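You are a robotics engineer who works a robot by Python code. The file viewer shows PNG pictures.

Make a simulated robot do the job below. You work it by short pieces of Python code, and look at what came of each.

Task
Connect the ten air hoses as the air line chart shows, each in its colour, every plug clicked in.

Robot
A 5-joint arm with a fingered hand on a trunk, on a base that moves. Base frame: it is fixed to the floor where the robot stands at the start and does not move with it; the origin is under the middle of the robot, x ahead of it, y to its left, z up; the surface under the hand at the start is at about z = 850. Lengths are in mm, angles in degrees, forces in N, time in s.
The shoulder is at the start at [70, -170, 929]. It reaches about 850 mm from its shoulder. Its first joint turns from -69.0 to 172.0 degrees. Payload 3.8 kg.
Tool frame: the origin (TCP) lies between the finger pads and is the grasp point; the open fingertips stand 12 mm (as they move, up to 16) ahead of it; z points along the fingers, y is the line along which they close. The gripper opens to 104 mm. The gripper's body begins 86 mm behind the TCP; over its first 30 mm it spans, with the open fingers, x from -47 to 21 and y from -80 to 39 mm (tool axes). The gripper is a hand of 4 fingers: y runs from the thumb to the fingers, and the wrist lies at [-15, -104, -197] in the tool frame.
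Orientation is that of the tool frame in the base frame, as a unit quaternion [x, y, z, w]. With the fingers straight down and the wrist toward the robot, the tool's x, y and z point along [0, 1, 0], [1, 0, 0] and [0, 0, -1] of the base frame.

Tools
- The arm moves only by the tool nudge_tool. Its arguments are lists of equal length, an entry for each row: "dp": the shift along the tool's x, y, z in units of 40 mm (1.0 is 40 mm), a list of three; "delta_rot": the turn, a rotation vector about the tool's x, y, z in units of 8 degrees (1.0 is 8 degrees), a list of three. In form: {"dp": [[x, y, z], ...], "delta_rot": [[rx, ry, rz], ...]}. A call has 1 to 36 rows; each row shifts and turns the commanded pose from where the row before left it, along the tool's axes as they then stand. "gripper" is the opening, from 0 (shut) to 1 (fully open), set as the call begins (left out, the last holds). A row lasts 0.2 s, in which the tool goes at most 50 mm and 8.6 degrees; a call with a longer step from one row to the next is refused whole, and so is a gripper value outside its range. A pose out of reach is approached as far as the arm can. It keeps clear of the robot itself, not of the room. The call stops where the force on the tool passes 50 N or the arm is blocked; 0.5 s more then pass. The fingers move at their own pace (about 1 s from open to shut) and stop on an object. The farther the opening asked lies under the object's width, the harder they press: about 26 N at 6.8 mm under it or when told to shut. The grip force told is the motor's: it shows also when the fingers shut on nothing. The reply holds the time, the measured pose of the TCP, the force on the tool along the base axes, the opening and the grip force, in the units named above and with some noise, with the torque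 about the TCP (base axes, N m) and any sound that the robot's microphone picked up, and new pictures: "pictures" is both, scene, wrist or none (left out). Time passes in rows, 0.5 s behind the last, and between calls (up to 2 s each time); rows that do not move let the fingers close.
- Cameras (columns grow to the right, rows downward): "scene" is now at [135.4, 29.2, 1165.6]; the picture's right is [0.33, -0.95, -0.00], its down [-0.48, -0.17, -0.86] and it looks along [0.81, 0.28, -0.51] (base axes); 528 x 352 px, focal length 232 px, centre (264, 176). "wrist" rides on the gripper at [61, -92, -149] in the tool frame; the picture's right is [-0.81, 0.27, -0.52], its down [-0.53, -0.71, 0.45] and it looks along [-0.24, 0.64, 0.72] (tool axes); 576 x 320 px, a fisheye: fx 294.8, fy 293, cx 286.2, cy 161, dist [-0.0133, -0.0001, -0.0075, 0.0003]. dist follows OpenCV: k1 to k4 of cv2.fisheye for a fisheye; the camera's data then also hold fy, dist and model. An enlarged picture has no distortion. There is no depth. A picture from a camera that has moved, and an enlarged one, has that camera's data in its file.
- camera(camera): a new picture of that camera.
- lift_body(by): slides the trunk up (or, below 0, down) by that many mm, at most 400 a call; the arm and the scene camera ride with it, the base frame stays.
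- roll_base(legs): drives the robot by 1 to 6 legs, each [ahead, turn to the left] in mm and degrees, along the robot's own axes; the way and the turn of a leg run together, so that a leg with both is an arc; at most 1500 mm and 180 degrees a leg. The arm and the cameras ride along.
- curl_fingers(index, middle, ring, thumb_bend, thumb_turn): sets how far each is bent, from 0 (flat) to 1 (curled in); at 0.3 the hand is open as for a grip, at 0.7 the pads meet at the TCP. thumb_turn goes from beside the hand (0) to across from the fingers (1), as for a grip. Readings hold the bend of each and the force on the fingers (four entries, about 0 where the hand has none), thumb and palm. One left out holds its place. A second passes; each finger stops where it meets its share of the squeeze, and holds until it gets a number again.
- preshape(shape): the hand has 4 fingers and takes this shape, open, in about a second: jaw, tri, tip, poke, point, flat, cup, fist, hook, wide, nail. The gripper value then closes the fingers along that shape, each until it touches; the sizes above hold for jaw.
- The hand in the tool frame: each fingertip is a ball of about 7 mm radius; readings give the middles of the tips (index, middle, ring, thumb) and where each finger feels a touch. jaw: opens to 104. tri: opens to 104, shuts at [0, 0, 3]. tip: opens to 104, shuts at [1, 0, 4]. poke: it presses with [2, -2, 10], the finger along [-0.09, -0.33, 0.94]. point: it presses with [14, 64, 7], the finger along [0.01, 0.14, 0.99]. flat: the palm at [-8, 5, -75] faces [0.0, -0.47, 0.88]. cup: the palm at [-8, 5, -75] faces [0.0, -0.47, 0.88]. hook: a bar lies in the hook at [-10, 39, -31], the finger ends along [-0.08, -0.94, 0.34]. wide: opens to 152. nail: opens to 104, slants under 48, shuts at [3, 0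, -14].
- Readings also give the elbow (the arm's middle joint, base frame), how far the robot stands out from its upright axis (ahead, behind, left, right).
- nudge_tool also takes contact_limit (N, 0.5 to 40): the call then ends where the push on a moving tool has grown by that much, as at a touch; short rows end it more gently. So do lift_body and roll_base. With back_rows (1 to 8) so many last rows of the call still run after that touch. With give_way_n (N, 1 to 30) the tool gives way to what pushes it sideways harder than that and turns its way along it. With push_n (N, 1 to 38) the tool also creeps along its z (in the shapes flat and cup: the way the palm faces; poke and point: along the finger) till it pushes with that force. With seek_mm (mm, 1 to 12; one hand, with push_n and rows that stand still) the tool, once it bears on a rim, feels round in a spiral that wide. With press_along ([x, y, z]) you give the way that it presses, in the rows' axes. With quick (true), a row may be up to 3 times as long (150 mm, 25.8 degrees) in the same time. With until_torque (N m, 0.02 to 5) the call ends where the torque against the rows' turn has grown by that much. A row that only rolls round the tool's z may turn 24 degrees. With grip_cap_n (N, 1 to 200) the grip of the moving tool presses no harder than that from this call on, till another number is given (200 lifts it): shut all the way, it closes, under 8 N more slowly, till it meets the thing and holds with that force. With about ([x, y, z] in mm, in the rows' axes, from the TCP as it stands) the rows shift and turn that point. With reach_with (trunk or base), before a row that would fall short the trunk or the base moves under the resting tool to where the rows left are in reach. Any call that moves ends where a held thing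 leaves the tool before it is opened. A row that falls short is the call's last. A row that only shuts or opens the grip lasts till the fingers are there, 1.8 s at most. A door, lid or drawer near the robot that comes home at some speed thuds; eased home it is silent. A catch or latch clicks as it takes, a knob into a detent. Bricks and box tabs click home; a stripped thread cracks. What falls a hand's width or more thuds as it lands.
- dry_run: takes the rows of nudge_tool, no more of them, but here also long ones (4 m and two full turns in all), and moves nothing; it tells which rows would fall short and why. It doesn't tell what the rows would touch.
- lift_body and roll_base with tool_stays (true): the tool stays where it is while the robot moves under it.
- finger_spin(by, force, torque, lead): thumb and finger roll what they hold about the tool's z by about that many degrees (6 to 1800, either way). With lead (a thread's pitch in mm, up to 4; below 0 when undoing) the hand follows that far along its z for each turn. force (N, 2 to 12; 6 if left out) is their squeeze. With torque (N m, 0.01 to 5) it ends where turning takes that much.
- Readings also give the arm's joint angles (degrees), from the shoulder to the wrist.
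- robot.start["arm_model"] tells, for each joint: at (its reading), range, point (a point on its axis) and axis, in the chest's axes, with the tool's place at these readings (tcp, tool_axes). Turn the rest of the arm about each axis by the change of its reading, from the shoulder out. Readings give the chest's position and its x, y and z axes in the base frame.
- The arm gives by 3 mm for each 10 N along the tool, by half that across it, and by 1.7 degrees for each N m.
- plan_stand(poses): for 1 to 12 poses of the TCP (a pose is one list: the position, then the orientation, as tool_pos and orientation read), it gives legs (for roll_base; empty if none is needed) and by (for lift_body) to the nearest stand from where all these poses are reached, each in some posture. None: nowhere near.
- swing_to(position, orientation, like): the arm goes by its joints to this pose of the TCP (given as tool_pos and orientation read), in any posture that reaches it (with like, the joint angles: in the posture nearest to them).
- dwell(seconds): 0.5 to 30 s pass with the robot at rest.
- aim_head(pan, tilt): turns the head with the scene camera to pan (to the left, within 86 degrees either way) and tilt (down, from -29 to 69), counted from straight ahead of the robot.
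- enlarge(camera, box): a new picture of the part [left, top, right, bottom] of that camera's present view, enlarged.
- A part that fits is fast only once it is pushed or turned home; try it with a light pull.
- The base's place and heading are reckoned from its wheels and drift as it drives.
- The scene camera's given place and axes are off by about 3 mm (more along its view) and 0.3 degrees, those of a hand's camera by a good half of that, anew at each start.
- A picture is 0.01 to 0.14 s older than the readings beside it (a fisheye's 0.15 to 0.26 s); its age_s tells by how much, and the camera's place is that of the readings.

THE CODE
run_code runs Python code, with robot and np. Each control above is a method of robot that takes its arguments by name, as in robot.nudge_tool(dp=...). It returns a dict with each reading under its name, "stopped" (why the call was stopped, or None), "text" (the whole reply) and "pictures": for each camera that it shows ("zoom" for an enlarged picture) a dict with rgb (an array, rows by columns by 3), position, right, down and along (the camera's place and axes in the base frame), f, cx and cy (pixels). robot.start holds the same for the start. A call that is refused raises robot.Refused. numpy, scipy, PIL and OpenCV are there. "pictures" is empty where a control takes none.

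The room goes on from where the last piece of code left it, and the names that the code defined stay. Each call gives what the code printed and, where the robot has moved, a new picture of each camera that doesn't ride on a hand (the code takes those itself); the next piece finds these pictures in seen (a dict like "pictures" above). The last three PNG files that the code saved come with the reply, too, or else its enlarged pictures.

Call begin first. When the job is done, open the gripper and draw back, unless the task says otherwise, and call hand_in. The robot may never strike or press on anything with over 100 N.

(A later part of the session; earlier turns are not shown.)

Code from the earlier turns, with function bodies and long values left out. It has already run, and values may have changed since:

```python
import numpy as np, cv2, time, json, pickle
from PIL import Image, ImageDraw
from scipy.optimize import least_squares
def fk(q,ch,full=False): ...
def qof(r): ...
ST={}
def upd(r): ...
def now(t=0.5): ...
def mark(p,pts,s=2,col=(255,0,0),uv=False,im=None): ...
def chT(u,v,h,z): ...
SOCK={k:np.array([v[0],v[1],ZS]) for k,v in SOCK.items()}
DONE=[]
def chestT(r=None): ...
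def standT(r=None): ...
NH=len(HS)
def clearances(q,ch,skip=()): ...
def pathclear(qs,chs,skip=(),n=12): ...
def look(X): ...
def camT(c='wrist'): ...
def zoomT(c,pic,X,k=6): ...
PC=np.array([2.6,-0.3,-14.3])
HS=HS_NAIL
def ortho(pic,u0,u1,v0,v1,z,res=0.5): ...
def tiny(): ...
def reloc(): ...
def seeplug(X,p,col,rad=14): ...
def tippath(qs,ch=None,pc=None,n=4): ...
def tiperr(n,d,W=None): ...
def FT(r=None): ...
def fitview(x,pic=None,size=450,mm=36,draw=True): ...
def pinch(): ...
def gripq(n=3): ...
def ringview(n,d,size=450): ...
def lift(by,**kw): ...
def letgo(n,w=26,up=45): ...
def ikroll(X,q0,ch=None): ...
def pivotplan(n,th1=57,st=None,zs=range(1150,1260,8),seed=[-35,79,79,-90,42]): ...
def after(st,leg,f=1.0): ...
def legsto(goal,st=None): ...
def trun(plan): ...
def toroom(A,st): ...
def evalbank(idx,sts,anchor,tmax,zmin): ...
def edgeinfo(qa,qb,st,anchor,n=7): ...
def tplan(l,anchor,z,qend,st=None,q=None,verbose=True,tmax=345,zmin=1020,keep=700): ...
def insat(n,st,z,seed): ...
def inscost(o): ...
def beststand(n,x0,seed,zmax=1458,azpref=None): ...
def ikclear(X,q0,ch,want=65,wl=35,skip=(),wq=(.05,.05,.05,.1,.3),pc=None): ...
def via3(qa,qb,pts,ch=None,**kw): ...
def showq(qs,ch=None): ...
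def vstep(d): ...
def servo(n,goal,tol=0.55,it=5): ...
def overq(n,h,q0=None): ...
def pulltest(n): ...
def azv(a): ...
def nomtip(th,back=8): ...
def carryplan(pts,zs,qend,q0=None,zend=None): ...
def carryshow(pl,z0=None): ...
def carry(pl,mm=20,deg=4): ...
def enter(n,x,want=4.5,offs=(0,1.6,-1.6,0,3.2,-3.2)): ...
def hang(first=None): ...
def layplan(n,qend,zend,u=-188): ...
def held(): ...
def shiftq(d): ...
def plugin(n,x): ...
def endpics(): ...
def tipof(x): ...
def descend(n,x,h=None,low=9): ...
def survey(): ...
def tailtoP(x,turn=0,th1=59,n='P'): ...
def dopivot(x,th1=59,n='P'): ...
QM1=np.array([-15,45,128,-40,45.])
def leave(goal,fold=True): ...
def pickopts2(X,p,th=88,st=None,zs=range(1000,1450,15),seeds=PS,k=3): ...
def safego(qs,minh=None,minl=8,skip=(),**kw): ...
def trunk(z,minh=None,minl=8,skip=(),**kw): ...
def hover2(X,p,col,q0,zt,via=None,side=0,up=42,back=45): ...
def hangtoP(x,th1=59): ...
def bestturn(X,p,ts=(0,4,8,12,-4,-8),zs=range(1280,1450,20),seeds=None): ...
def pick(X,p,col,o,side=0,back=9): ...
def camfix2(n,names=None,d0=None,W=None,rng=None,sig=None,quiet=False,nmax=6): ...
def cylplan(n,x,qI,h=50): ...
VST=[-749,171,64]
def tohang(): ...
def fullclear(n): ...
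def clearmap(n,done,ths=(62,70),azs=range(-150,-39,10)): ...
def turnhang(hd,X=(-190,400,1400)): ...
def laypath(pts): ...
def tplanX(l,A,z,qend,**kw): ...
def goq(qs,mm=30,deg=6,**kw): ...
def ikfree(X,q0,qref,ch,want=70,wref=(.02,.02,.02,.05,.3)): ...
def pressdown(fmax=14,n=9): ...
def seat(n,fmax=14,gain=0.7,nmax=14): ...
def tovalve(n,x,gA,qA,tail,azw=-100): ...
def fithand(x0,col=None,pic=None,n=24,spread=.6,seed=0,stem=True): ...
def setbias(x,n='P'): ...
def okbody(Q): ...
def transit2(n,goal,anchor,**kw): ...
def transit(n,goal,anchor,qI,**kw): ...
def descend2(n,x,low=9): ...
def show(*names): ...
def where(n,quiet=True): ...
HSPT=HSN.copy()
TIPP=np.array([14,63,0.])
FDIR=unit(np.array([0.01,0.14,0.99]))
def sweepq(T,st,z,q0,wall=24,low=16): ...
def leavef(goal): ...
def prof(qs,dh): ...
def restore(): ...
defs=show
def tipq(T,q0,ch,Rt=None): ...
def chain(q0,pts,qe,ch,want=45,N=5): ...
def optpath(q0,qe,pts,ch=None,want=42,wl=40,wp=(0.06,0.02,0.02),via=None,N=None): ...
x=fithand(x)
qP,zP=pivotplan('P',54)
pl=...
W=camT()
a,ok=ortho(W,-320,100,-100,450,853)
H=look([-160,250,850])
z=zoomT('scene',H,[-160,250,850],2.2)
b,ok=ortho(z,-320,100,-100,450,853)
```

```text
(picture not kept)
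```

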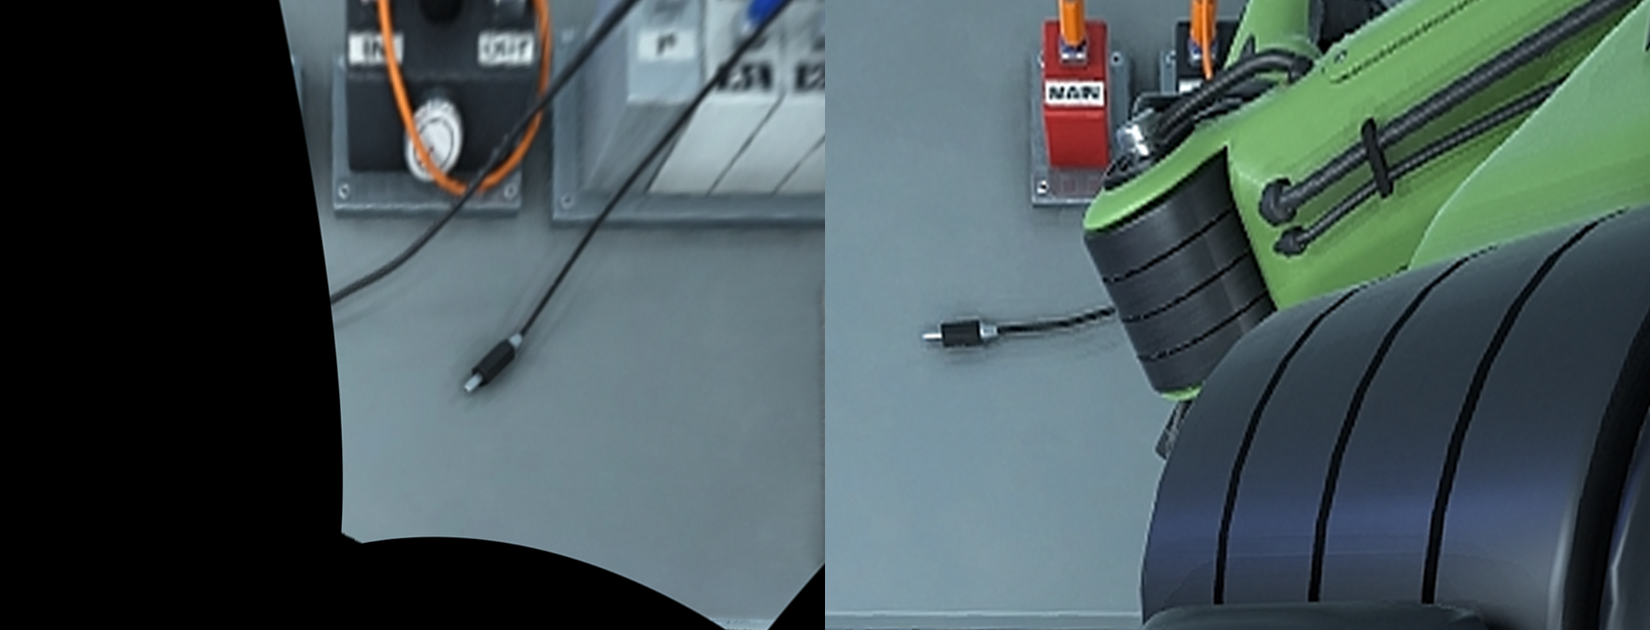

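```python
tiny()
trunk(1470); q=qof(ST['r']); qs=[]
for X_ in [(-240,110,1085),(-290,60,1085),(-320,15,1085)]:
    q=ikfree(np.array(X_,float),q,q,chestT(),want=55); qs.append(q)
showq(qs); print(pathclear([qof(ST['r'])]+qs,chestT()))
```

```text
[ -49.   66.  131. -104.   54.] [-240.  110. 1085.] x [-0.44  0.41 -0.8 ] z [ 0.28 -0.78 -0.56] hard 222 low 224
[ -57.   63.  132. -104.   51.] [-280.   56. 1071.] x [-0.54  0.29 -0.79] z [ 0.23 -0.85 -0.47] hard 186 low 204
[ -58.   57.  131. -104.   37.] [-311.   28. 1057.] x [-0.67  0.15 -0.73] z [ 0.21 -0.9  -0.38] hard 174 low 184
(np.float64(173.6), np.float64(183.6), np.float64(309.9))
at 3862 s; hardest press of base, trunk or arm so far: 42 N; pictures: scene, t.png
```

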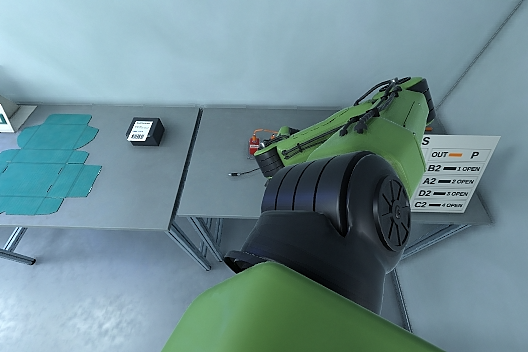

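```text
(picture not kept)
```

```python
tiny()
def topview():
    W=camT(); a,ok=ortho(W,-320,100,-100,450,853); H=look([-160,250,850]); z=zoomT('scene',H,[-160,250,850],2.2); b,ok=ortho(z,-320,100,-100,450,853)
    Image.fromarray(cv2.resize(np.hstack([a,b]),(1100,420))).save('a.png')
safego(qs,mm=14,deg=3); held(); now(1); topview()
```

```text
at 3868 s; hardest press of base, trunk or arm so far: 42 N; pictures: scene, t.png, a.png
```

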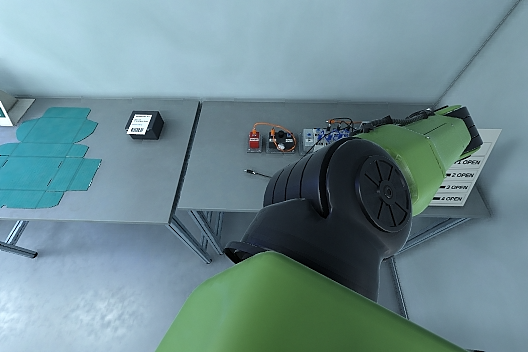

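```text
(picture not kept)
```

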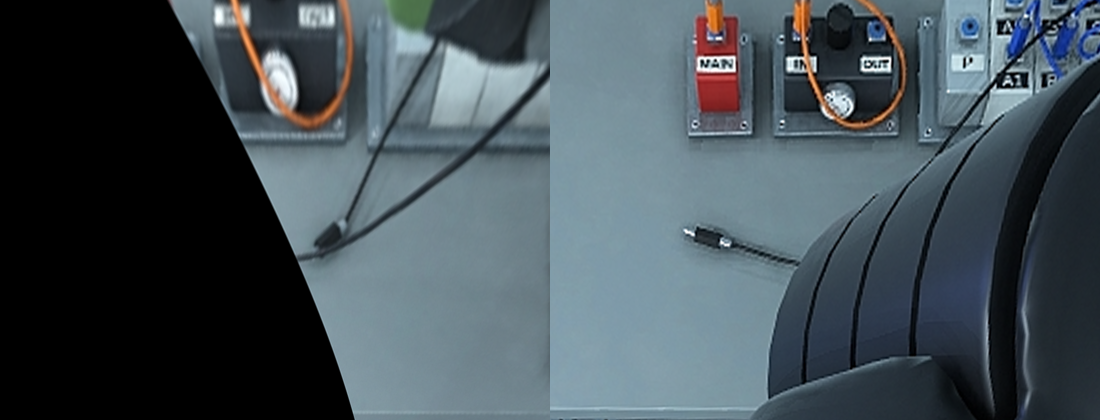

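```python
tiny()
safego([qs[1],qs[0]],mm=16,deg=3); carry(pl[4:],mm=16); print(gripq())
x=dopivot(x,54); lift(50); now(1); x=fithand(x,n=16); print(gripq()); ST['tip']=tipof(x)
topview()
```

```text
(1.5, 12.7, 25.8)
inhand th=-88.9 yaw=-0.1 roll=-25 tip=[ 38.3  -2.1 -14.7] (+-0.0) score=0.45 axis-mid=[-0.  -0.6  0.2] grip at -9.7
fix [ 1.7 -0.6 -0.9] P:0.66/0.0 A2:0.66/0.2
inhand th=-88.8 yaw=-0.1 roll=-25 tip=[ 38.3  -2.2 -14.8] (+-0.0) score=0.43 axis-mid=[-0.  -0.7  0.1] grip at -9.7
fix [ 0.4 -1.9 -1.3] P:0.82/0.0 OUT:0.78/0.0
over P [ 0.4 -0.7  9.9] lean [0.1 0. ]
enter 0 [-0.7  0.7  2.1] 1.2:3.7 3.2:1.4 4.0:3.0 at along -0.6 side -1.7
inhand th=-89.5 yaw=-0.5 roll=-24 tip=[ 37.9  -2.2 -15.2] (+-0.0) score=0.40 axis-mid=[-0.  -0.5  0. ] grip at -9.3
pivot F [[0.9, -0.0, 1.1], [0.2, 0.1, 0.9], [-0.2, -0.7, 1.3]] out -1.0 []
inhand th=-68.9 yaw=-3.5 roll=26 tip=[36.  -4.1 -3.4] (+-0.0) score=0.44 axis-mid=[ 0.4 -0.6 -1.1] grip at -9.8
(2.2, 12.8, 26.1)
inhand th=-72.6 yaw=-0.6 roll=-26 tip=[37.4 -2.1 -4.8] (+-0.0) score=0.38 axis-mid=[ 0.3 -1.1 -1.2] grip at -10.1
(-0.3, 12.8, 26.2)
at 3918 s; hardest press of base, trunk or arm so far: 42 N; pictures: scene, t.png, a.png
```

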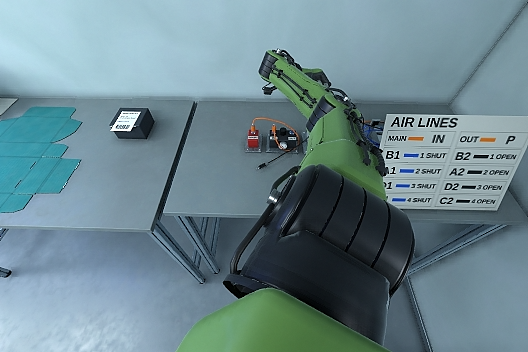

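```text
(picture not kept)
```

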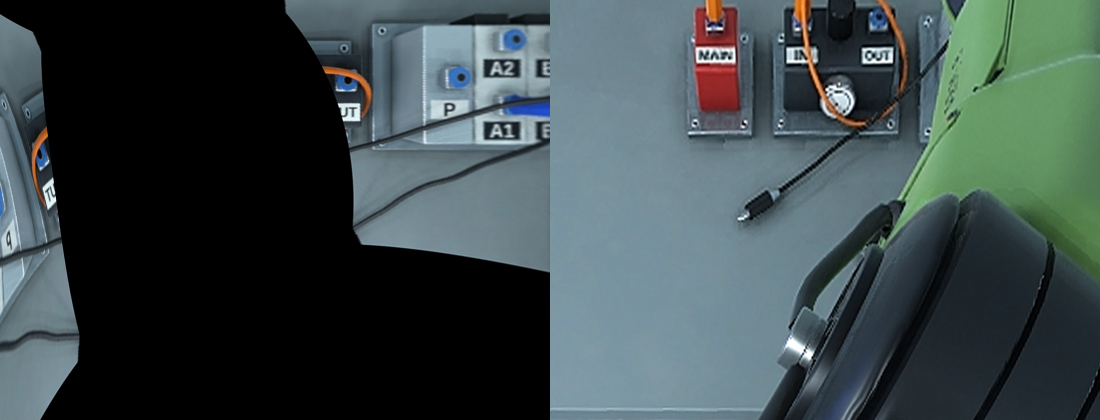

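```python
tiny()
defs('pivotplan')
qP,zP=pivotplan('P',54); print(standT(),qof(ST['r']).round())
for th in (66,75):
    nomtip(th); beststand('A2',[-600,210,66,1335],np.array([2,54,37,-106,47.]),zmax=1380,azpref=-100)
ST['tip']=tipof(x)
```

```text
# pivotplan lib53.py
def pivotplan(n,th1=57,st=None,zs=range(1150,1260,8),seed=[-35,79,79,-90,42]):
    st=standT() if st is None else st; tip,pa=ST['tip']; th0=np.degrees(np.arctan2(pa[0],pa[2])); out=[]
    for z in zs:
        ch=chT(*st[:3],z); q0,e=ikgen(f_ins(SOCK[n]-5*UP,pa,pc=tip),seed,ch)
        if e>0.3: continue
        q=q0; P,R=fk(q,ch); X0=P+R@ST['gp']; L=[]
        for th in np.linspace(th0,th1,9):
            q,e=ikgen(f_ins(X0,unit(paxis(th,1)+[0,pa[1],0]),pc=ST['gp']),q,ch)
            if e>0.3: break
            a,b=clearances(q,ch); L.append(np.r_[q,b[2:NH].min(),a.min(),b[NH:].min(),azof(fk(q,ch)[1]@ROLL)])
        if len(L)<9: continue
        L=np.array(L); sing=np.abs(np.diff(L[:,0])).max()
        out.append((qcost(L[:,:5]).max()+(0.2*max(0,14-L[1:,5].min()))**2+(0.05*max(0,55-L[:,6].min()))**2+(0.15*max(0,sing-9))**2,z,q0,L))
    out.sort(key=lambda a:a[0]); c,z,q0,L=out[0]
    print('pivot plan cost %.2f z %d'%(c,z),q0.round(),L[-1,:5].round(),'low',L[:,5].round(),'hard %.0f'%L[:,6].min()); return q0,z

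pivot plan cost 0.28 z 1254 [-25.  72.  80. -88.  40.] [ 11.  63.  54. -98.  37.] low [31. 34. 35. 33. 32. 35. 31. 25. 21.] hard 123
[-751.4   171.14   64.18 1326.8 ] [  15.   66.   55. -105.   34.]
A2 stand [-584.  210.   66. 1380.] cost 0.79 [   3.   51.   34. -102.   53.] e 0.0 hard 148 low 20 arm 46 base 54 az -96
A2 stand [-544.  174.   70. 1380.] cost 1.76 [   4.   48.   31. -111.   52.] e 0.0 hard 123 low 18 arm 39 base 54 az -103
at 3918 s; hardest press of base, trunk or arm so far: 42 N; pictures: t.png
```

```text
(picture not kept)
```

```python
tiny()
trunk(zP+78); c=pathclear([qof(ST['r']),qP],chestT()); print(c,tippath([qof(ST['r']),qP],n=4))
safego(qP,mm=10,deg=3); held()
x=dopivot(x,54); now(1); x=fithand(x,n=16); print(gripq(),pinch().round()); ST['tip']=tipof(x)
Image.fromarray(fitview(x)).save('a.png')
```

```text
(np.float64(153.2), np.float64(72.1), np.float64(138.9)) [[29, 33, 1063], [34, 32, 1055], [32, 36, 1040], [21, 43, 1018]]
inhand th=-70.3 yaw=-5.7 roll=27 tip=[35.6 -5.6 -4.1] (+-0.0) score=0.43 axis-mid=[ 0.4 -0.8 -1.3] grip at -9.7
fix [ 1.6 -1.3 -1.5] P:0.65/0.0 A2:0.64/0.1
inhand th=-76.2 yaw=-7.7 roll=-26 tip=[37.1 -7.5 -8.8] (+-2.4) score=0.43 axis-mid=[ 0.4 -1.4 -2.2] grip at -10.1
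fix [ 2.2 -1.1  0.6] P:0.67/0.0 OUT:0.66/0.2 A2:0.68/0.2
over P [-1.9  3.4  9.6] lean [ 1.2 -6.1]
enter 0 [-0.9  0.4  2.6] -1.2:5.6 at along -1.1 side -0.0
inhand th=-80.3 yaw=-4.9 roll=30 tip=[38.2 -5.  -9.9] (+-0.1) score=0.43 axis-mid=[ 0.1 -0.9 -1.2] grip at -10.1
enter 1.6 [ 0.7 -1.2  3.2] -0.4:3.0 0.2:7.4 at along 0.5 side -0.5
inhand th=-71.7 yaw=-3.9 roll=29 tip=[36.3 -4.4 -5.1] (+-2.2) score=0.43 axis-mid=[ 0.5 -0.6 -1.5] grip at -9.8
enter -1.6 [-1.6  1.9  2.2] 0.7:1.4 2.6:2.4 4.4:2.9 at along -3.3 side 0.2
inhand th=-76.8 yaw=-7.0 roll=-25 tip=[37.3 -6.7 -8.7] (+-2.4) score=0.43 axis-mid=[ 0.4 -1.  -2.2] grip at -10.3
pivot F [[-0.4, 0.0, 0.6], [0.1, -1.1, 1.8], [0.2, -1.2, 0.4]] out -1.8 []
inhand th=-61.7 yaw=-3.9 roll=25 tip=[33.9 -4.9 -0. ] (+-0.0) score=0.48 axis-mid=[ 0.9 -1.1 -1.8] grip at -8.3
(1.4, 11.7, 25.5)
inhand th=-62.3 yaw=-3.6 roll=-28 tip=[34.2 -4.8 -0.4] (+-0.0) score=0.48 axis-mid=[ 0.9 -1.1 -1.8] grip at -8.5
(1.3, 12.8, 25.9) [  20.   43. 1012.]
at 3965 s; hardest press of base, trunk or arm so far: 42 N; pictures: scene, t.png, a.png
```

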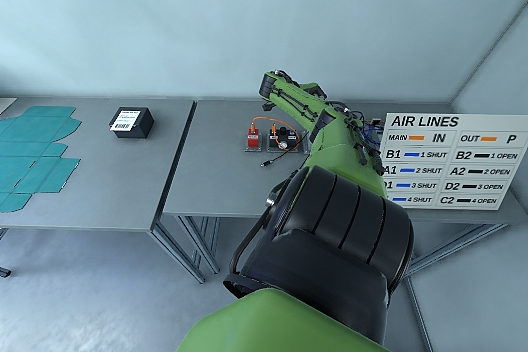

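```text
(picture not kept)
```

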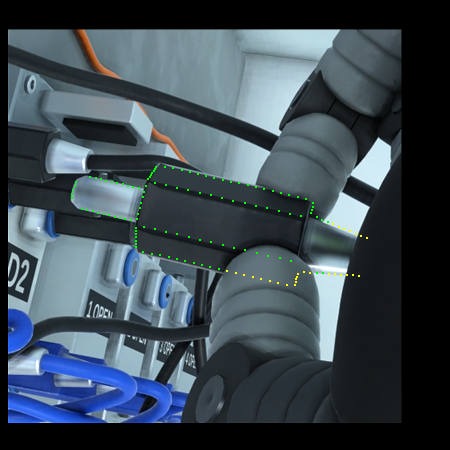

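```python
tiny()
nomtip(66); gA,qA=beststand('A2',[-590,212,66,1370],np.array([3,51,34,-102,53.]),zmax=1375,azpref=-100); ST['tip']=tipof(x)
st=standT(); print(st)
pl=carryplan([(-10,75,1030),(-45,105,1025),(-70,130,1025)],[st[3]+30,st[3]+85,st[3]+140],np.array([-40,70,115,-103,40.]),zend=1470)[:3]; carryshow(pl)
l=legsto(gA); l[0]*=1.02; print(l); chg=chT(*gA[:3],1474); qe=ikroll(np.array([-55,130,1050.]),np.array([-50,60,125,-100,38.]),chg)
plan=tplanX(l,(-105,240,853),1474,qe,q=np.array([-45,66,120,-103,40.]),tmax=315,zmin=1020)
```

```text
A2 stand [-596.  222.   65. 1367.] cost 0.80 [   3.   52.   35. -101.   51.] e 0.0 hard 151 low 20 arm 44 base 54 az -95
[-752.2   171.27   64.18 1322.5 ]
[  -5.   63.   75. -102.   39.] 1352 [ -10.   75. 1030.] x [ 0.1  0.5 -0.9] [171.  97. 161.]
[-11.  58.  84. -97.  39.] 1408 [ -45.  105. 1025.] x [-0.   0.5 -0.8] [191. 107. 205.]
[-12.  53.  84. -91.  40.] 1462 [ -70.  130. 1025.] x [-0.2  0.6 -0.8] [213. 101. 238.]
[np.float64(-47.229937707942035), np.float64(164.24772534625814), np.float64(47.29618412780462)]
[  0. -12.] [-27.  53. 121. -76.  34.] [-199.  280. 1062.] [-188.  165. 1062.] z [ 0.4 -0.4 -0.8]
[  0. -12.] [-18.  41. 118. -59.  32.] [-194.  274. 1058.] [-185.  158. 1058.] z [ 0.3 -0.1 -0.9]
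[  0. -12.] [-15.  26. 115. -51.  43.] [-219.  244. 1039.] [-215.  133. 1039.] z [ 0.2  0.2 -1. ]
[  0. -12.] [-12.  20. 112. -44.  50.] [-206.  174. 1038.] [-217.   62. 1038.] z [ 0.3  0.4 -0.9]
[82.  0.] [-12.  20. 112. -44.  50.] [-217.   62. 1038.] [-138.   86. 1038.] z [ 0.3  0.3 -0.9]
[82.  0.] [-14.  22. 115. -45.  40.] [-142.   80. 1054.] [ -64.  103. 1054.] z [ 0.3  0.2 -0.9]
[ 0. 12.] [-12.  27. 114. -54.  39.] [ -62.   61. 1039.] [ -41.  174. 1039.] z [ 0.3  0.  -1. ]
[ 0. 12.] [-15.  40. 112. -59.  40.] [ -21.   78. 1045.] [  -4.  199. 1045.] z [ 0.2 -0.2 -1. ]
[ 0. 12.] [-23.  48. 114. -68.  40.] [ -24.  118. 1031.] [ -16.  237. 1031.] z [ 0.2 -0.4 -0.9]
[ 0. 12.] [-31.  59. 112. -85.  41.] [  -2.  106. 1052.] [   8.  230. 1052.] z [ 0.2 -0.7 -0.7]
cost 4.5 bad [] hard 112 low 78 tether 294 last [175.  87. 237.] base 56 end [-595.  219.   64. 1474.]
at 3965 s; hardest press of base, trunk or arm so far: 42 N; pictures: t.png
```

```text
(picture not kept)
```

```python
tiny()
defs('splitlegs','evalbank')
for tm in (230,245):
    try: plan=tplanX(l,(-135,150,853),1474,qe,q=pl[-1][0],tmax=tm,zmin=1020); break
    except AssertionError as e: print(tm,e)
```

```text
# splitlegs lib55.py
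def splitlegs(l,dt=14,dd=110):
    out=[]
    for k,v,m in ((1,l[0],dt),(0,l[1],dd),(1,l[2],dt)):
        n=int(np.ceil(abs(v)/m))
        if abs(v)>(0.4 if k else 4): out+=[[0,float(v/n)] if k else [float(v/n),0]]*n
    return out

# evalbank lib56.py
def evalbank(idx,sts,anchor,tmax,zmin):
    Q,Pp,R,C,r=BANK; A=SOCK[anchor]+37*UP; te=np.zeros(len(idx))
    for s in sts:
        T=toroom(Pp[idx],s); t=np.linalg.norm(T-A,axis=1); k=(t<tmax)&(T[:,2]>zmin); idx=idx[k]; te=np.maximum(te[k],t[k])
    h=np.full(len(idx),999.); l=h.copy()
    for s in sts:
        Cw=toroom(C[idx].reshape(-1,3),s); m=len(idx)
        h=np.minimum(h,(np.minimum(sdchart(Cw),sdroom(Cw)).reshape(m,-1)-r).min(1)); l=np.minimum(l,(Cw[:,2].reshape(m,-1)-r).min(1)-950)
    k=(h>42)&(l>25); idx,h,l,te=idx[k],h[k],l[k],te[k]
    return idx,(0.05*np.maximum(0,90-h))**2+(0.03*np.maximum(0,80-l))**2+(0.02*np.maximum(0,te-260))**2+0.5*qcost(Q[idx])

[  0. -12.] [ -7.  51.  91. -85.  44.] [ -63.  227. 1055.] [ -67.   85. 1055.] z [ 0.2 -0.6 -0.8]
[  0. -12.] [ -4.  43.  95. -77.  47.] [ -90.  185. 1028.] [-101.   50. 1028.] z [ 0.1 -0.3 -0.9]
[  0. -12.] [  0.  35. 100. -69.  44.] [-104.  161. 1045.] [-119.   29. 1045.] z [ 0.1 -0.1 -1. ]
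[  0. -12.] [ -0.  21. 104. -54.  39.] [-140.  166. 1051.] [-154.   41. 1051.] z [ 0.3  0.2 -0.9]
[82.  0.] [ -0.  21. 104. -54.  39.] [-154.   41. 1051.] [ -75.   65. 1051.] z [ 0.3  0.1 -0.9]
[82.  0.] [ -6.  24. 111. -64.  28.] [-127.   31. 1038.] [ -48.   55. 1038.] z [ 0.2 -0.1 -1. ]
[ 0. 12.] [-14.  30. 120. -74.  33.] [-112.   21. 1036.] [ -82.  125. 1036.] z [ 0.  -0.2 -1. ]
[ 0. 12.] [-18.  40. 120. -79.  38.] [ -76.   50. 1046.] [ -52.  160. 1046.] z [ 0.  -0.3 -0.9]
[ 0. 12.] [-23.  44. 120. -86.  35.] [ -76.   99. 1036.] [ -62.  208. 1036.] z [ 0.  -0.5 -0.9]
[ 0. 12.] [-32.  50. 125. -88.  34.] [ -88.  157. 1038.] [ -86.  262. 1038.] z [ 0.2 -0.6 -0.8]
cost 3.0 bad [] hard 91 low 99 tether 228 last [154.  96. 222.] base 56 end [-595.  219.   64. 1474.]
at 3965 s; hardest press of base, trunk or arm so far: 42 N; pictures: t.png
```

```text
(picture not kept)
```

```python
tiny()
carry(pl,mm=14); trunk(1474); trun(plan); reloc(); print(standT().round(1),pinch().round())
x=fithand(x,n=16); ST['tip']=tipof(x); print(gripq()); topview()
```

```text
stand [-593.6  216.2   64.6 1473. ] (0.2, 12.3, 26.3)
loc: too few ['3O', '4O']
loc n=3/3 score=0.94 rot=-0.17 shift=[0.36 1.98] res=0.6 MAIN IN OUT
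[-593.2  220.8   64.4 1473. ] [ -83.  264. 1037.]
inhand th=-63.7 yaw=-2.5 roll=-29 tip=[34.5 -2.7  0.2] (+-0.0) score=0.36 axis-mid=[ 0.2  0.4 -0.3] grip at -9.3
(0.8, 12.2, 26.4)
at 4006 s; hardest press of base, trunk or arm so far: 42 N; pictures: scene, t.png, a.png
```

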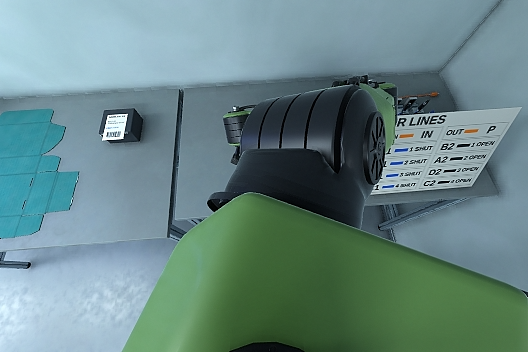

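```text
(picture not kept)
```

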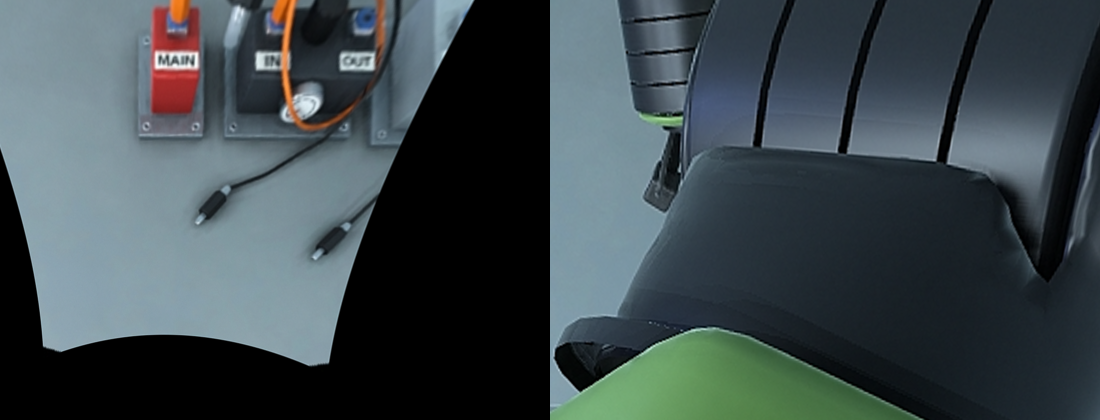

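```python
tiny()
W0=robot.camera(camera='wrist')['pictures']['wrist']['rgb']
st=standT(); L=[]; nomtip(66)
for z in range(1260,1420,10): o2=insat('A2',st,z,qA); L.append((inscost(o2)+(0.08*(o2[6]+98))**2,z,o2))
ST['tip']=tipof(x)
c,zD,o2=min(L,key=lambda a:a[0]); qD=insat('A2',st,zD,o2[0])[0]; print('cost %.2f z %d'%(c,zD),o2[0].round(),'e %.1f hard %.0f low %.0f arm %.0f base %.0f az %.0f'%o2[1:])
pl=carryplan([(-115,170,1050),(-80,95,1050),(-15,40,1045)],[1474,1474,max(1400,zD+105)],qD,zend=zD+95); carryshow(pl); carry(pl,mm=14); now()
x=fithand(x,n=12); ST['tip']=tipof(x); ST['d']=camfix2('A2'); print(tiperr('A2',ST['d'],ST['W']))
Image.fromarray(np.hstack([cv2.resize(W0,(864,480)),cv2.resize(np.array(mark(ST['W'],[SOCK['A2']-ST['d']],2)),(864,480))])).save('a.png')
```

```text
cost 0.84 z 1360 [   4.   53.   36. -104.   51.] e 0.0 hard 146 low 19 arm 46 base 53 az -97
[-45.  55. 129. -99.  39.] 1474 [-115.  170. 1050.] x [-0.6  0.4 -0.7] [154. 112. 291.]
[ -45.   56.  118. -106.   43.] 1474 [ -80.   95. 1049.] x [-0.4  0.3 -0.8] [171. 120. 252.]
[ -40.   58.   99. -106.   48.] 1465 [ -14.   40. 1044.] x [-0.2  0.3 -0.9] [166. 102. 177.]
[  10.   53.   28. -102.   52.] 1455 [  50.   -1. 1028.] x [ 0.4  0.2 -0.9] [130.  68. 124.]
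inhand th=-66.1 yaw=-2.3 roll=-28 tip=[35.4 -3.8 -2.7] (+-0.0) score=0.47 axis-mid=[ 0.8 -0.6 -1.9] grip at -9.0
fix [ 0.5 -0.  -0.6] A2:0.63/0.0 P:0.54/0.2 1O:0.59/0.1 2O:0.54/0.4
(array([ 3.01, -0.03, 87.89]), array([ 0.04,  0.02, -1.  ]))
at 4019 s; hardest press of base, trunk or arm so far: 42 N; pictures: scene, t.png, a.png
```

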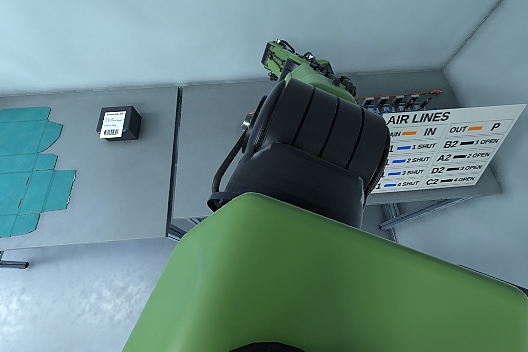

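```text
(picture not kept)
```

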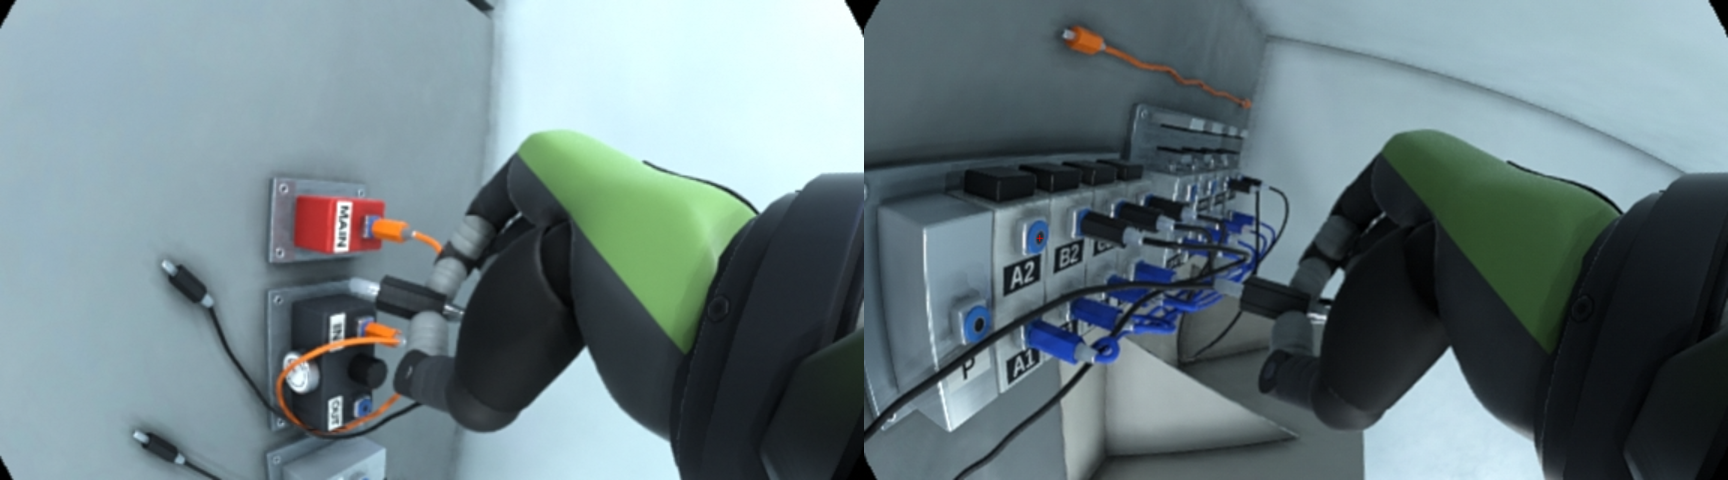

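```python
tiny()
x=descend('A2',x); setbias(x,'A2'); fullclear('A2'); print(gripq(),FT().round(1),standT())
W=robot.camera(camera='wrist')['pictures']['wrist']['rgb']
Image.fromarray(np.hstack([cv2.resize(W,(810,450)),fitview(x)])).save('a.png')
```

```text
inhand th=-65.5 yaw=-2.0 roll=-29 tip=[35.3 -3.6 -2.6] (+-0.0) score=0.40 axis-mid=[ 0.9 -0.7 -2. ] grip at -8.9
fix [ 1.3 -0.1 -0.7] A2:0.56/0.0 P:0.63/0.2 1O:0.65/0.5 2O:0.56/0.5
over A2 [ 0.6 -0.2  8.9] lean [0.4 0.8] [   6.   53.   34. -104.   51.] z 1378 hard 138 low 22
at depth: hard 138 [16 25 16 36 46 59 26 32 36 38 49 20 30 30 47 52 74 83 62 56 66 57 75] arm 49
(0.7, 13.4, 26.5) [-0.1 -0.1 -0.3] [-592.37  220.88   64.34 1378.1 ]
at 4025 s; hardest press of base, trunk or arm so far: 42 N; pictures: scene, t.png, a.png
```

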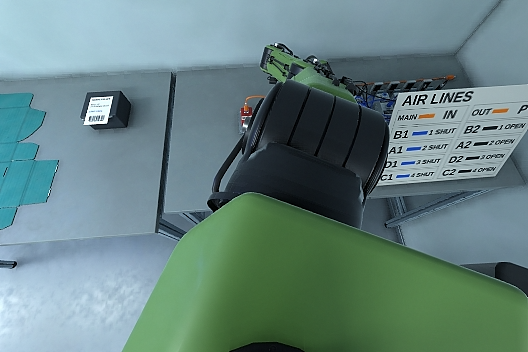

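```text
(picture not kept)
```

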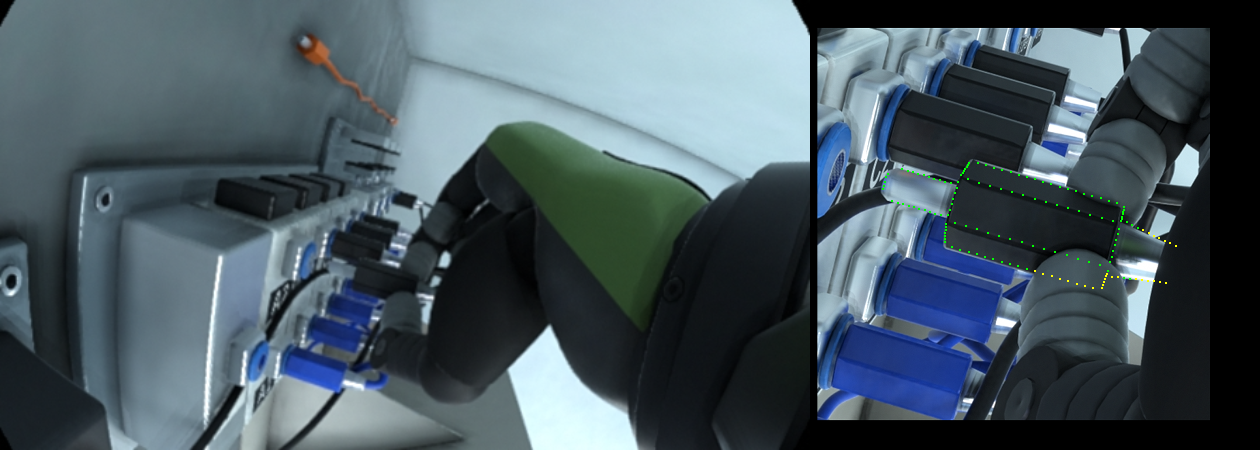

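```python
tiny()
try:
    x=plugin('A2',x)
finally:
    print(gripq(),FT().round(1),standT())
    W=robot.camera(camera='wrist')['pictures']['wrist']['rgb']
    Image.fromarray(np.hstack([cv2.resize(W,(810,450)),ringview('A2',ST['d'],450)])).save('a.png')
```

```text
enter 0 [0.1 0.9 3. ] 0.3:0.2 2.4:1.8 3.5:4.1 5.1:3.3 at along -1.9 side -0.1
inhand th=-64.9 yaw=-1.9 roll=25 tip=[34.6 -3.5 -2.6] (+-0.0) score=0.38 axis-mid=[ 1.1 -0.8 -2.4] grip at -8.7
5.3:3.8(0.2,0.1|0,-0) 6.1:6.6(0.1,0.5|-1,-0) 7.6:8.0(0.5,0.6|-1,1) 8.0:11.2(0.2,0.7|-0,-1) ['heard: snap'] 10.9:8.8(-0.0,0.8|-1,1) 11.9:10.2(-0.0,0.6|-1,1) 12.3:14.6(0.3,1.1|-1,1)
snap True [-1.4  1.5 14.6]
pull [13.8, -0.0, -4.5] depth 10.1 []
(1.6, 13.1, 26.1) [-0.2  1.1  1.5] [-594.24  221.66   64.34 1359.7 ]
at 4048 s; hardest press of base, trunk or arm so far: 42 N; pictures: scene, t.png, a.png
```

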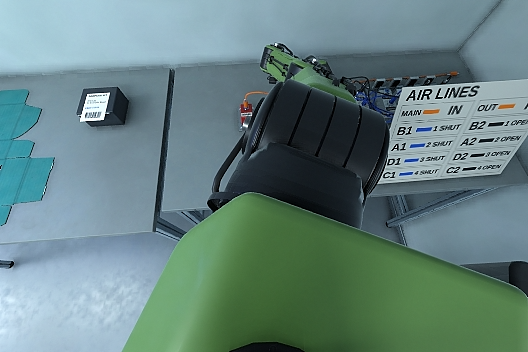

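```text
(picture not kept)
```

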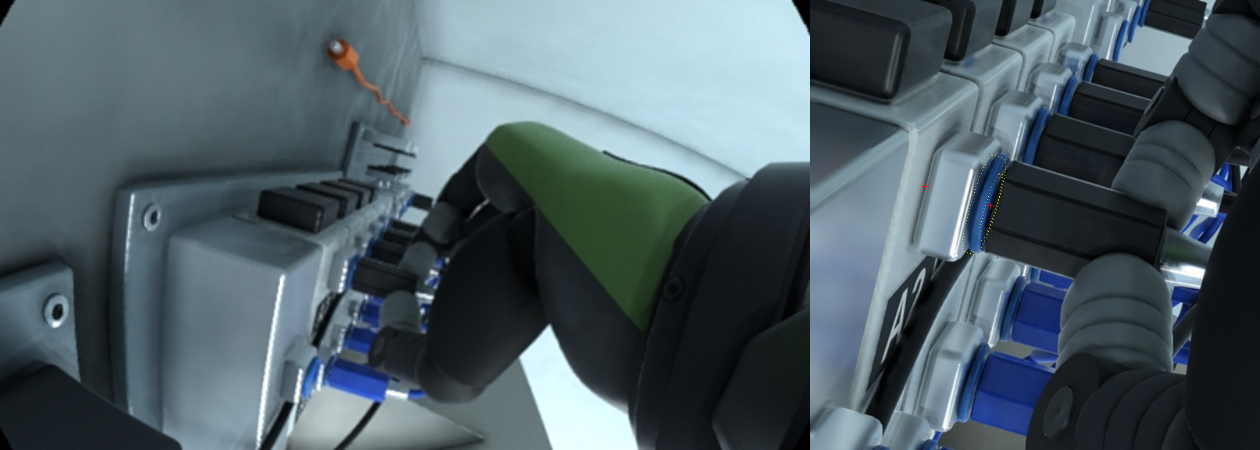

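```python
tiny()
letgo('A2',up=45); W0=robot.camera(camera='wrist')['pictures']['wrist']['rgb']
r=lift(50,contact_limit=4); print(r['stopped'],FT().round(1)); now(1)
W=robot.camera(camera='wrist')['pictures']['wrist']['rgb']
Image.fromarray(np.hstack([cv2.resize(W0,(810,450)),cv2.resize(W,(810,450))])).save('a.png')
```

```text
let go [ 0.1 -0.3  0.4]  []
None [ 1.  -0.   0.5]
at 4058 s; hardest press of base, trunk or arm so far: 42 N; pictures: scene, t.png, a.png
```

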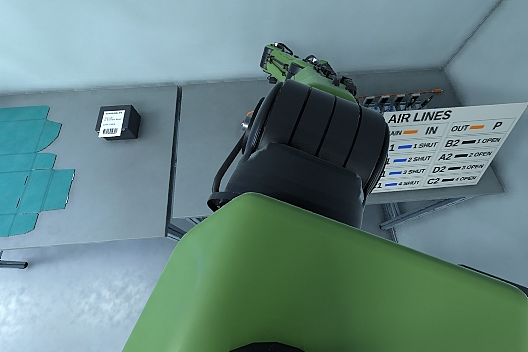

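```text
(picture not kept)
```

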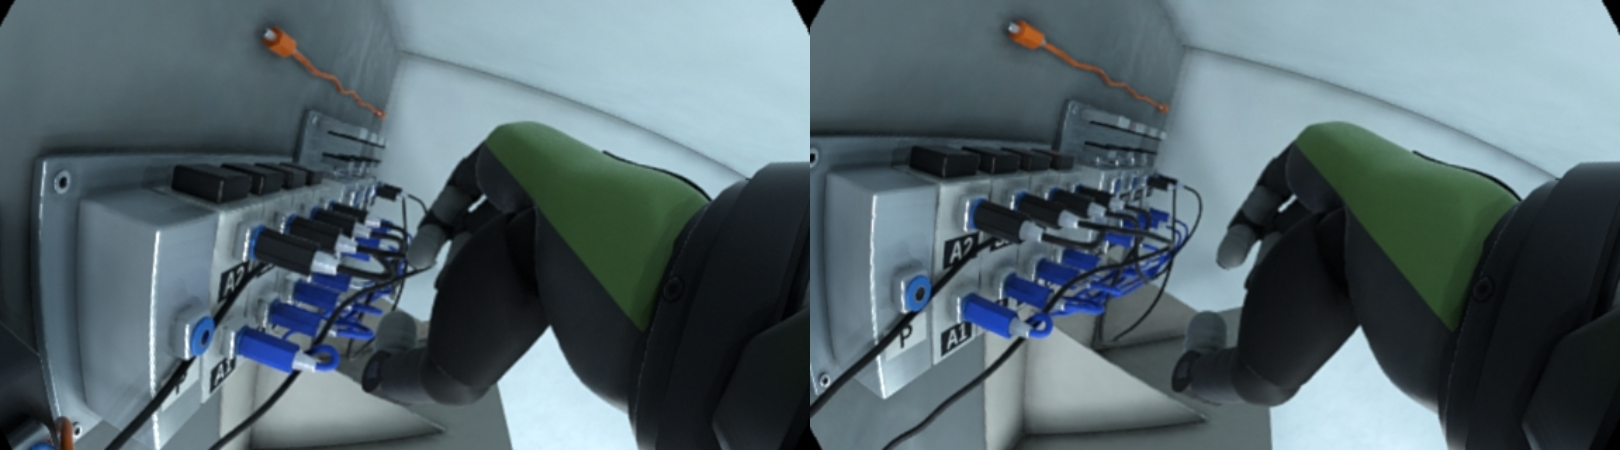

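```python
tiny()
trunk(1474); leave(VST)
H=look([-110,170,850]); z=zoomT('scene',H,[-110,170,850],2.4); b,ok=ortho(z,-320,100,-100,450,853)
Image.fromarray(b).save('a.png')
```

```text
legs [[0.0, -47.0], [-82.0, 0.0]] stand [-669.9  200.7   15.8 1476. ] 
legs [[0.0, 1.0], [-80.0, 0.0], [0.0, 46.0]] stand [-749.3  171.5   65.6 1475.5] 
[-749.1  170.7   64.5 1475.5]
at 4079 s; hardest press of base, trunk or arm so far: 42 N; pictures: scene, t.png, a.png
```

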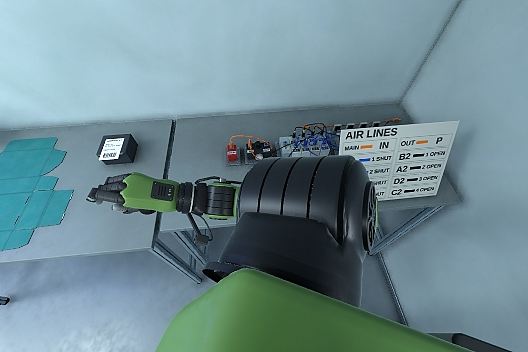

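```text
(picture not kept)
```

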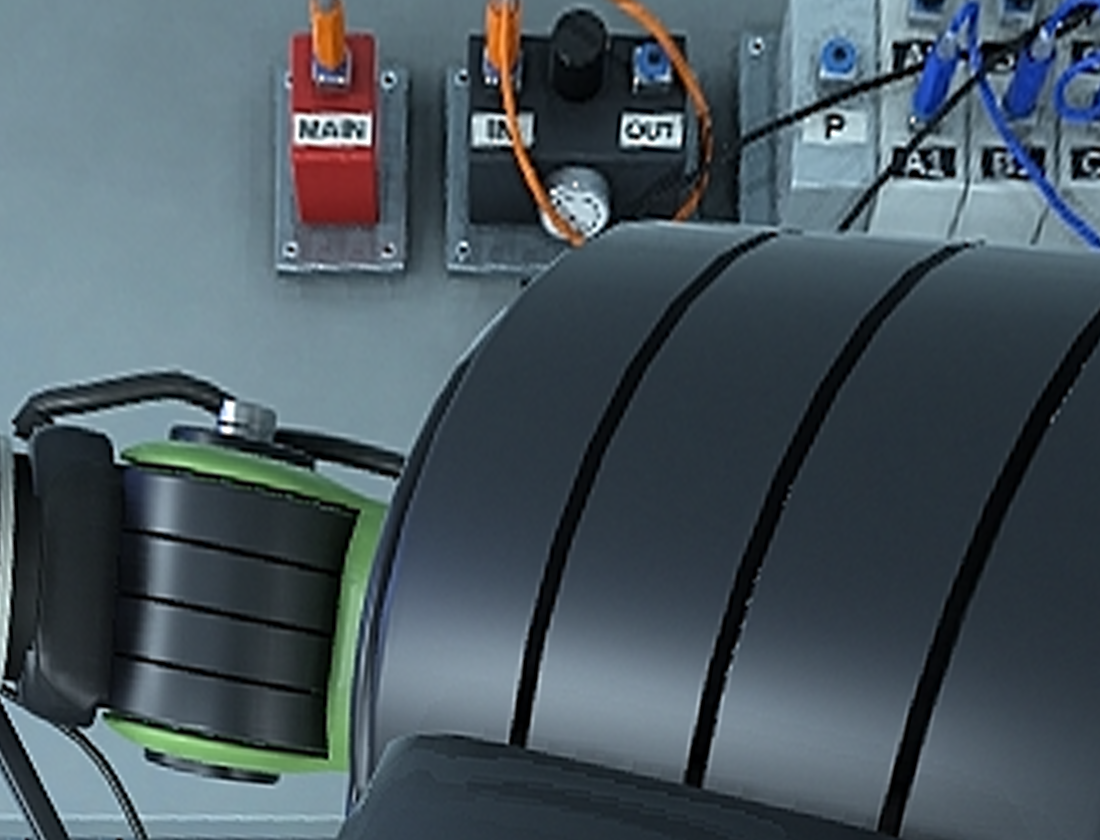

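```python
tiny()
qview=np.array([-36,62,128,-100,54.]); print(pathclear([qof(ST['r']),QM1,qview],chestT())); safego([QM1,qview],mm=30); now(1)
W=camT(); a,ok=ortho(W,-260,100,-20,340,853)
Image.fromarray(np.hstack([cv2.resize(W['rgb'],(1152,640)),cv2.resize(a,(640,640))])[:, :1792]).resize((1568,560)).save('a.png')
```

```text
(np.float64(226.0), np.float64(227.2), np.float64(307.1))
at 4085 s; hardest press of base, trunk or arm so far: 42 N; pictures: scene, t.png, a.png
```

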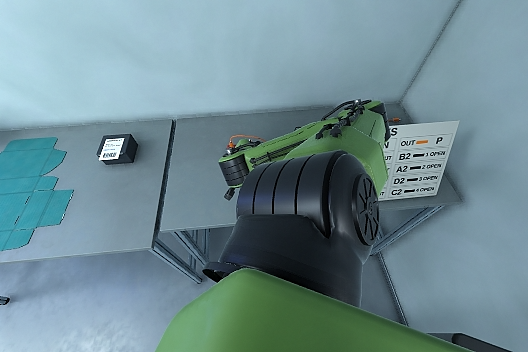

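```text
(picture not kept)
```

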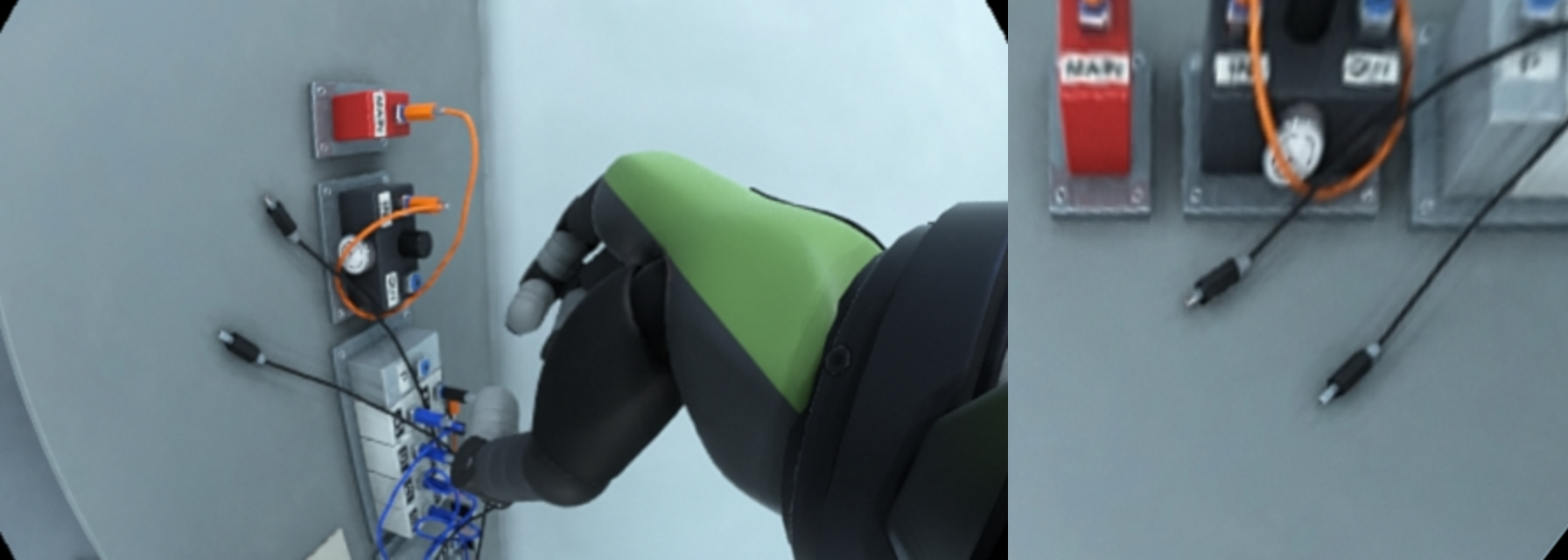

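```python
tiny()
XA,pA=seeplug(np.array([-80,206,856.1]),azv(130),'k'); XB,pB=seeplug(np.array([-141,121,856.1]),azv(135),'k')
nomtip(65)
print('2O first'); beststand('2O',[-428,119,52,1420],np.array([2,44,27,-97,58.]),zmax=1430)
DONE.append('1O')
print('1O first'); g_,q_=beststand('2O',[-428,119,52,1420],np.array([2,44,27,-97,58.]),zmax=1430); print(clearances(q_,chT(*g_),['2O'])[1][:NH].round())
DONE.remove('1O')
```

```text
plug [-84.95 204.68 856.1 ] az 114.8 score 180 off [-0.05  0.25  1.69]
plug [-142.63  120.67  856.1 ] az 138.6 score 184 off [-0.05  0.25  1.69]
2O first
2O stand [-415.  108.   43. 1430.] cost 1.33 [   9.   44.   24. -102.   61.] e 0.0 hard 56 low 19 arm 86 base 54 az -128
1O first
2O stand [-404.  107.   41. 1428.] cost 1.96 [   9.   44.   28. -106.   62.] e 0.0 hard 52 low 9 arm 88 base 52 az -130
[24. 23. 18. 24. 41. 48.  9.  9. 18. 36. 48. 18. 41. 36. 50. 51. 70. 75. 54. 50. 66. 59. 71.]
at 4085 s; hardest press of base, trunk or arm so far: 42 N; pictures: t.png
```

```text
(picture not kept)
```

```python
tiny()
r=upd(robot.preshape(shape='point')); HS[:]=HSPT; ST['tip']=(PC,np.array([1.,0,0]))
Ta=np.array([-63,211,858.5]); Tb=np.array([-104,197,858.5]); st=standT(); L=[]
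def sweepq2(T,st,z,q0,Rt=None):
    ch=chT(*st[:3],z); lo=np.array([-58,0,30,-100,-160]); hi=np.array([150,78,128,100,160.])
    def f(y):
        P,R=fk(y,ch); a,b=clearances(y,ch); fd=R@FDIR
        return np.r_[P+R@TIPP-T,0.25*np.maximum(0,60-a),0.3*np.maximum(0,np.r_[0,20,14,np.full(len(b)-3,22)]-b),3*(fd[0]-0.15),2*fd[1],0.01*(y-q0)]
    s=least_squares(f,np.clip(q0,lo+.1,hi-.1),bounds=(lo,hi),max_nfev=60); P,R=fk(s.x,ch); a,b=clearances(s.x,ch)
    return s.cost,s.x,np.linalg.norm(P+R@TIPP-T),a[1:].min(),b[1:].min(),R@FDIR,R[:,1]
for z in (1300,1340,1380,1420):
    for q0 in ([-45,66,100,-60,110],[-20,50,80,-60,100],[0,40,70,-70,60],[-30,60,90,-60,150]):
        o=sweepq2(Ta,st,z,np.array(q0,float)); L.append((o[0],z)+o[1:])
L.sort(key=lambda a:a[0])
for o in L[:6]: print('  %.2f z%d'%o[:2],o[2].round(),'e %.1f hard %.0f low %.0f'%o[3:6],o[6].round(2),o[7].round(2))
```

```text
0.01 z1420 [-19.  43.  86. -64.  97.] e 0.0 hard 210 low 21 [ 0.19 -0.01 -0.98] [ 0.96 -0.28  0.05]
  0.04 z1340 [-53.  76. 101. -43. 115.] e 0.0 hard 158 low 21 [ 0.21  0.03 -0.98] [0.97 0.24 0.08]
  0.05 z1380 [-22.  46.  94. -71. 100.] e 0.0 hard 187 low 21 [ 0.24 -0.04 -0.97] [ 0.96 -0.28  0.1 ]
  0.06 z1380 [-38.  58.  94. -45.  99.] e 0.0 hard 165 low 21 [ 0.22  0.06 -0.97] [0.99 0.13 0.09]
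  0.08 z1420 [-25.  46.  87. -53.  95.] e 0.0 hard 197 low 21 [ 0.2   0.03 -0.98] [ 0.99 -0.11  0.06]
  0.09 z1420 [-16.  41.  85. -69.  91.] e 0.0 hard 214 low 21 [ 0.17 -0.09 -0.98] [ 0.96 -0.27  0.05]
at 4087 s; hardest press of base, trunk or arm so far: 42 N; pictures: scene, t.png
```

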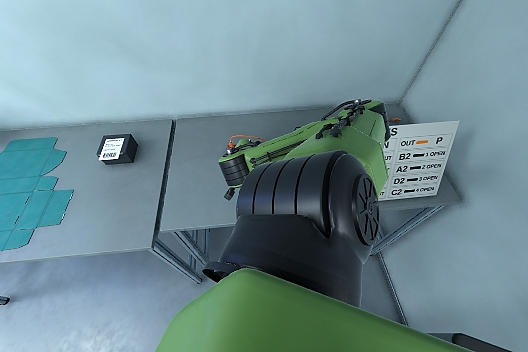

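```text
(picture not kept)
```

```python
tiny()
qa=L[0][2]; ch=chestT(); q1=tipq(np.array([-85,170,950.]),qa,ch); q2=tipq(np.array([-85,170,915.]),qa,ch); print(pathclear([qof(ST['r']),q1,q2],ch))
safego([q1,q2],mm=22); now(1); XA,pA=seeplug(np.array([-82,205,856.1]),azv(128),'k')
W=camT(); Image.fromarray(np.hstack([cv2.resize(np.array(mark(W,[XA,Ta],1)),(864,480)),cv2.resize(ST['pv'],(480,480))])).save('a.png')
```

```text
(np.float64(220.2), np.float64(47.6), np.float64(200.6))
plug [-85.32 205.91 856.1 ] az 128.9 score 171 off [ 1.47 -0.15  0.07]
at 4091 s; hardest press of base, trunk or arm so far: 42 N; pictures: scene, t.png, a.png
```

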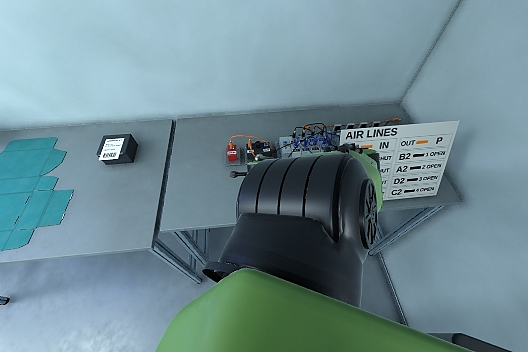

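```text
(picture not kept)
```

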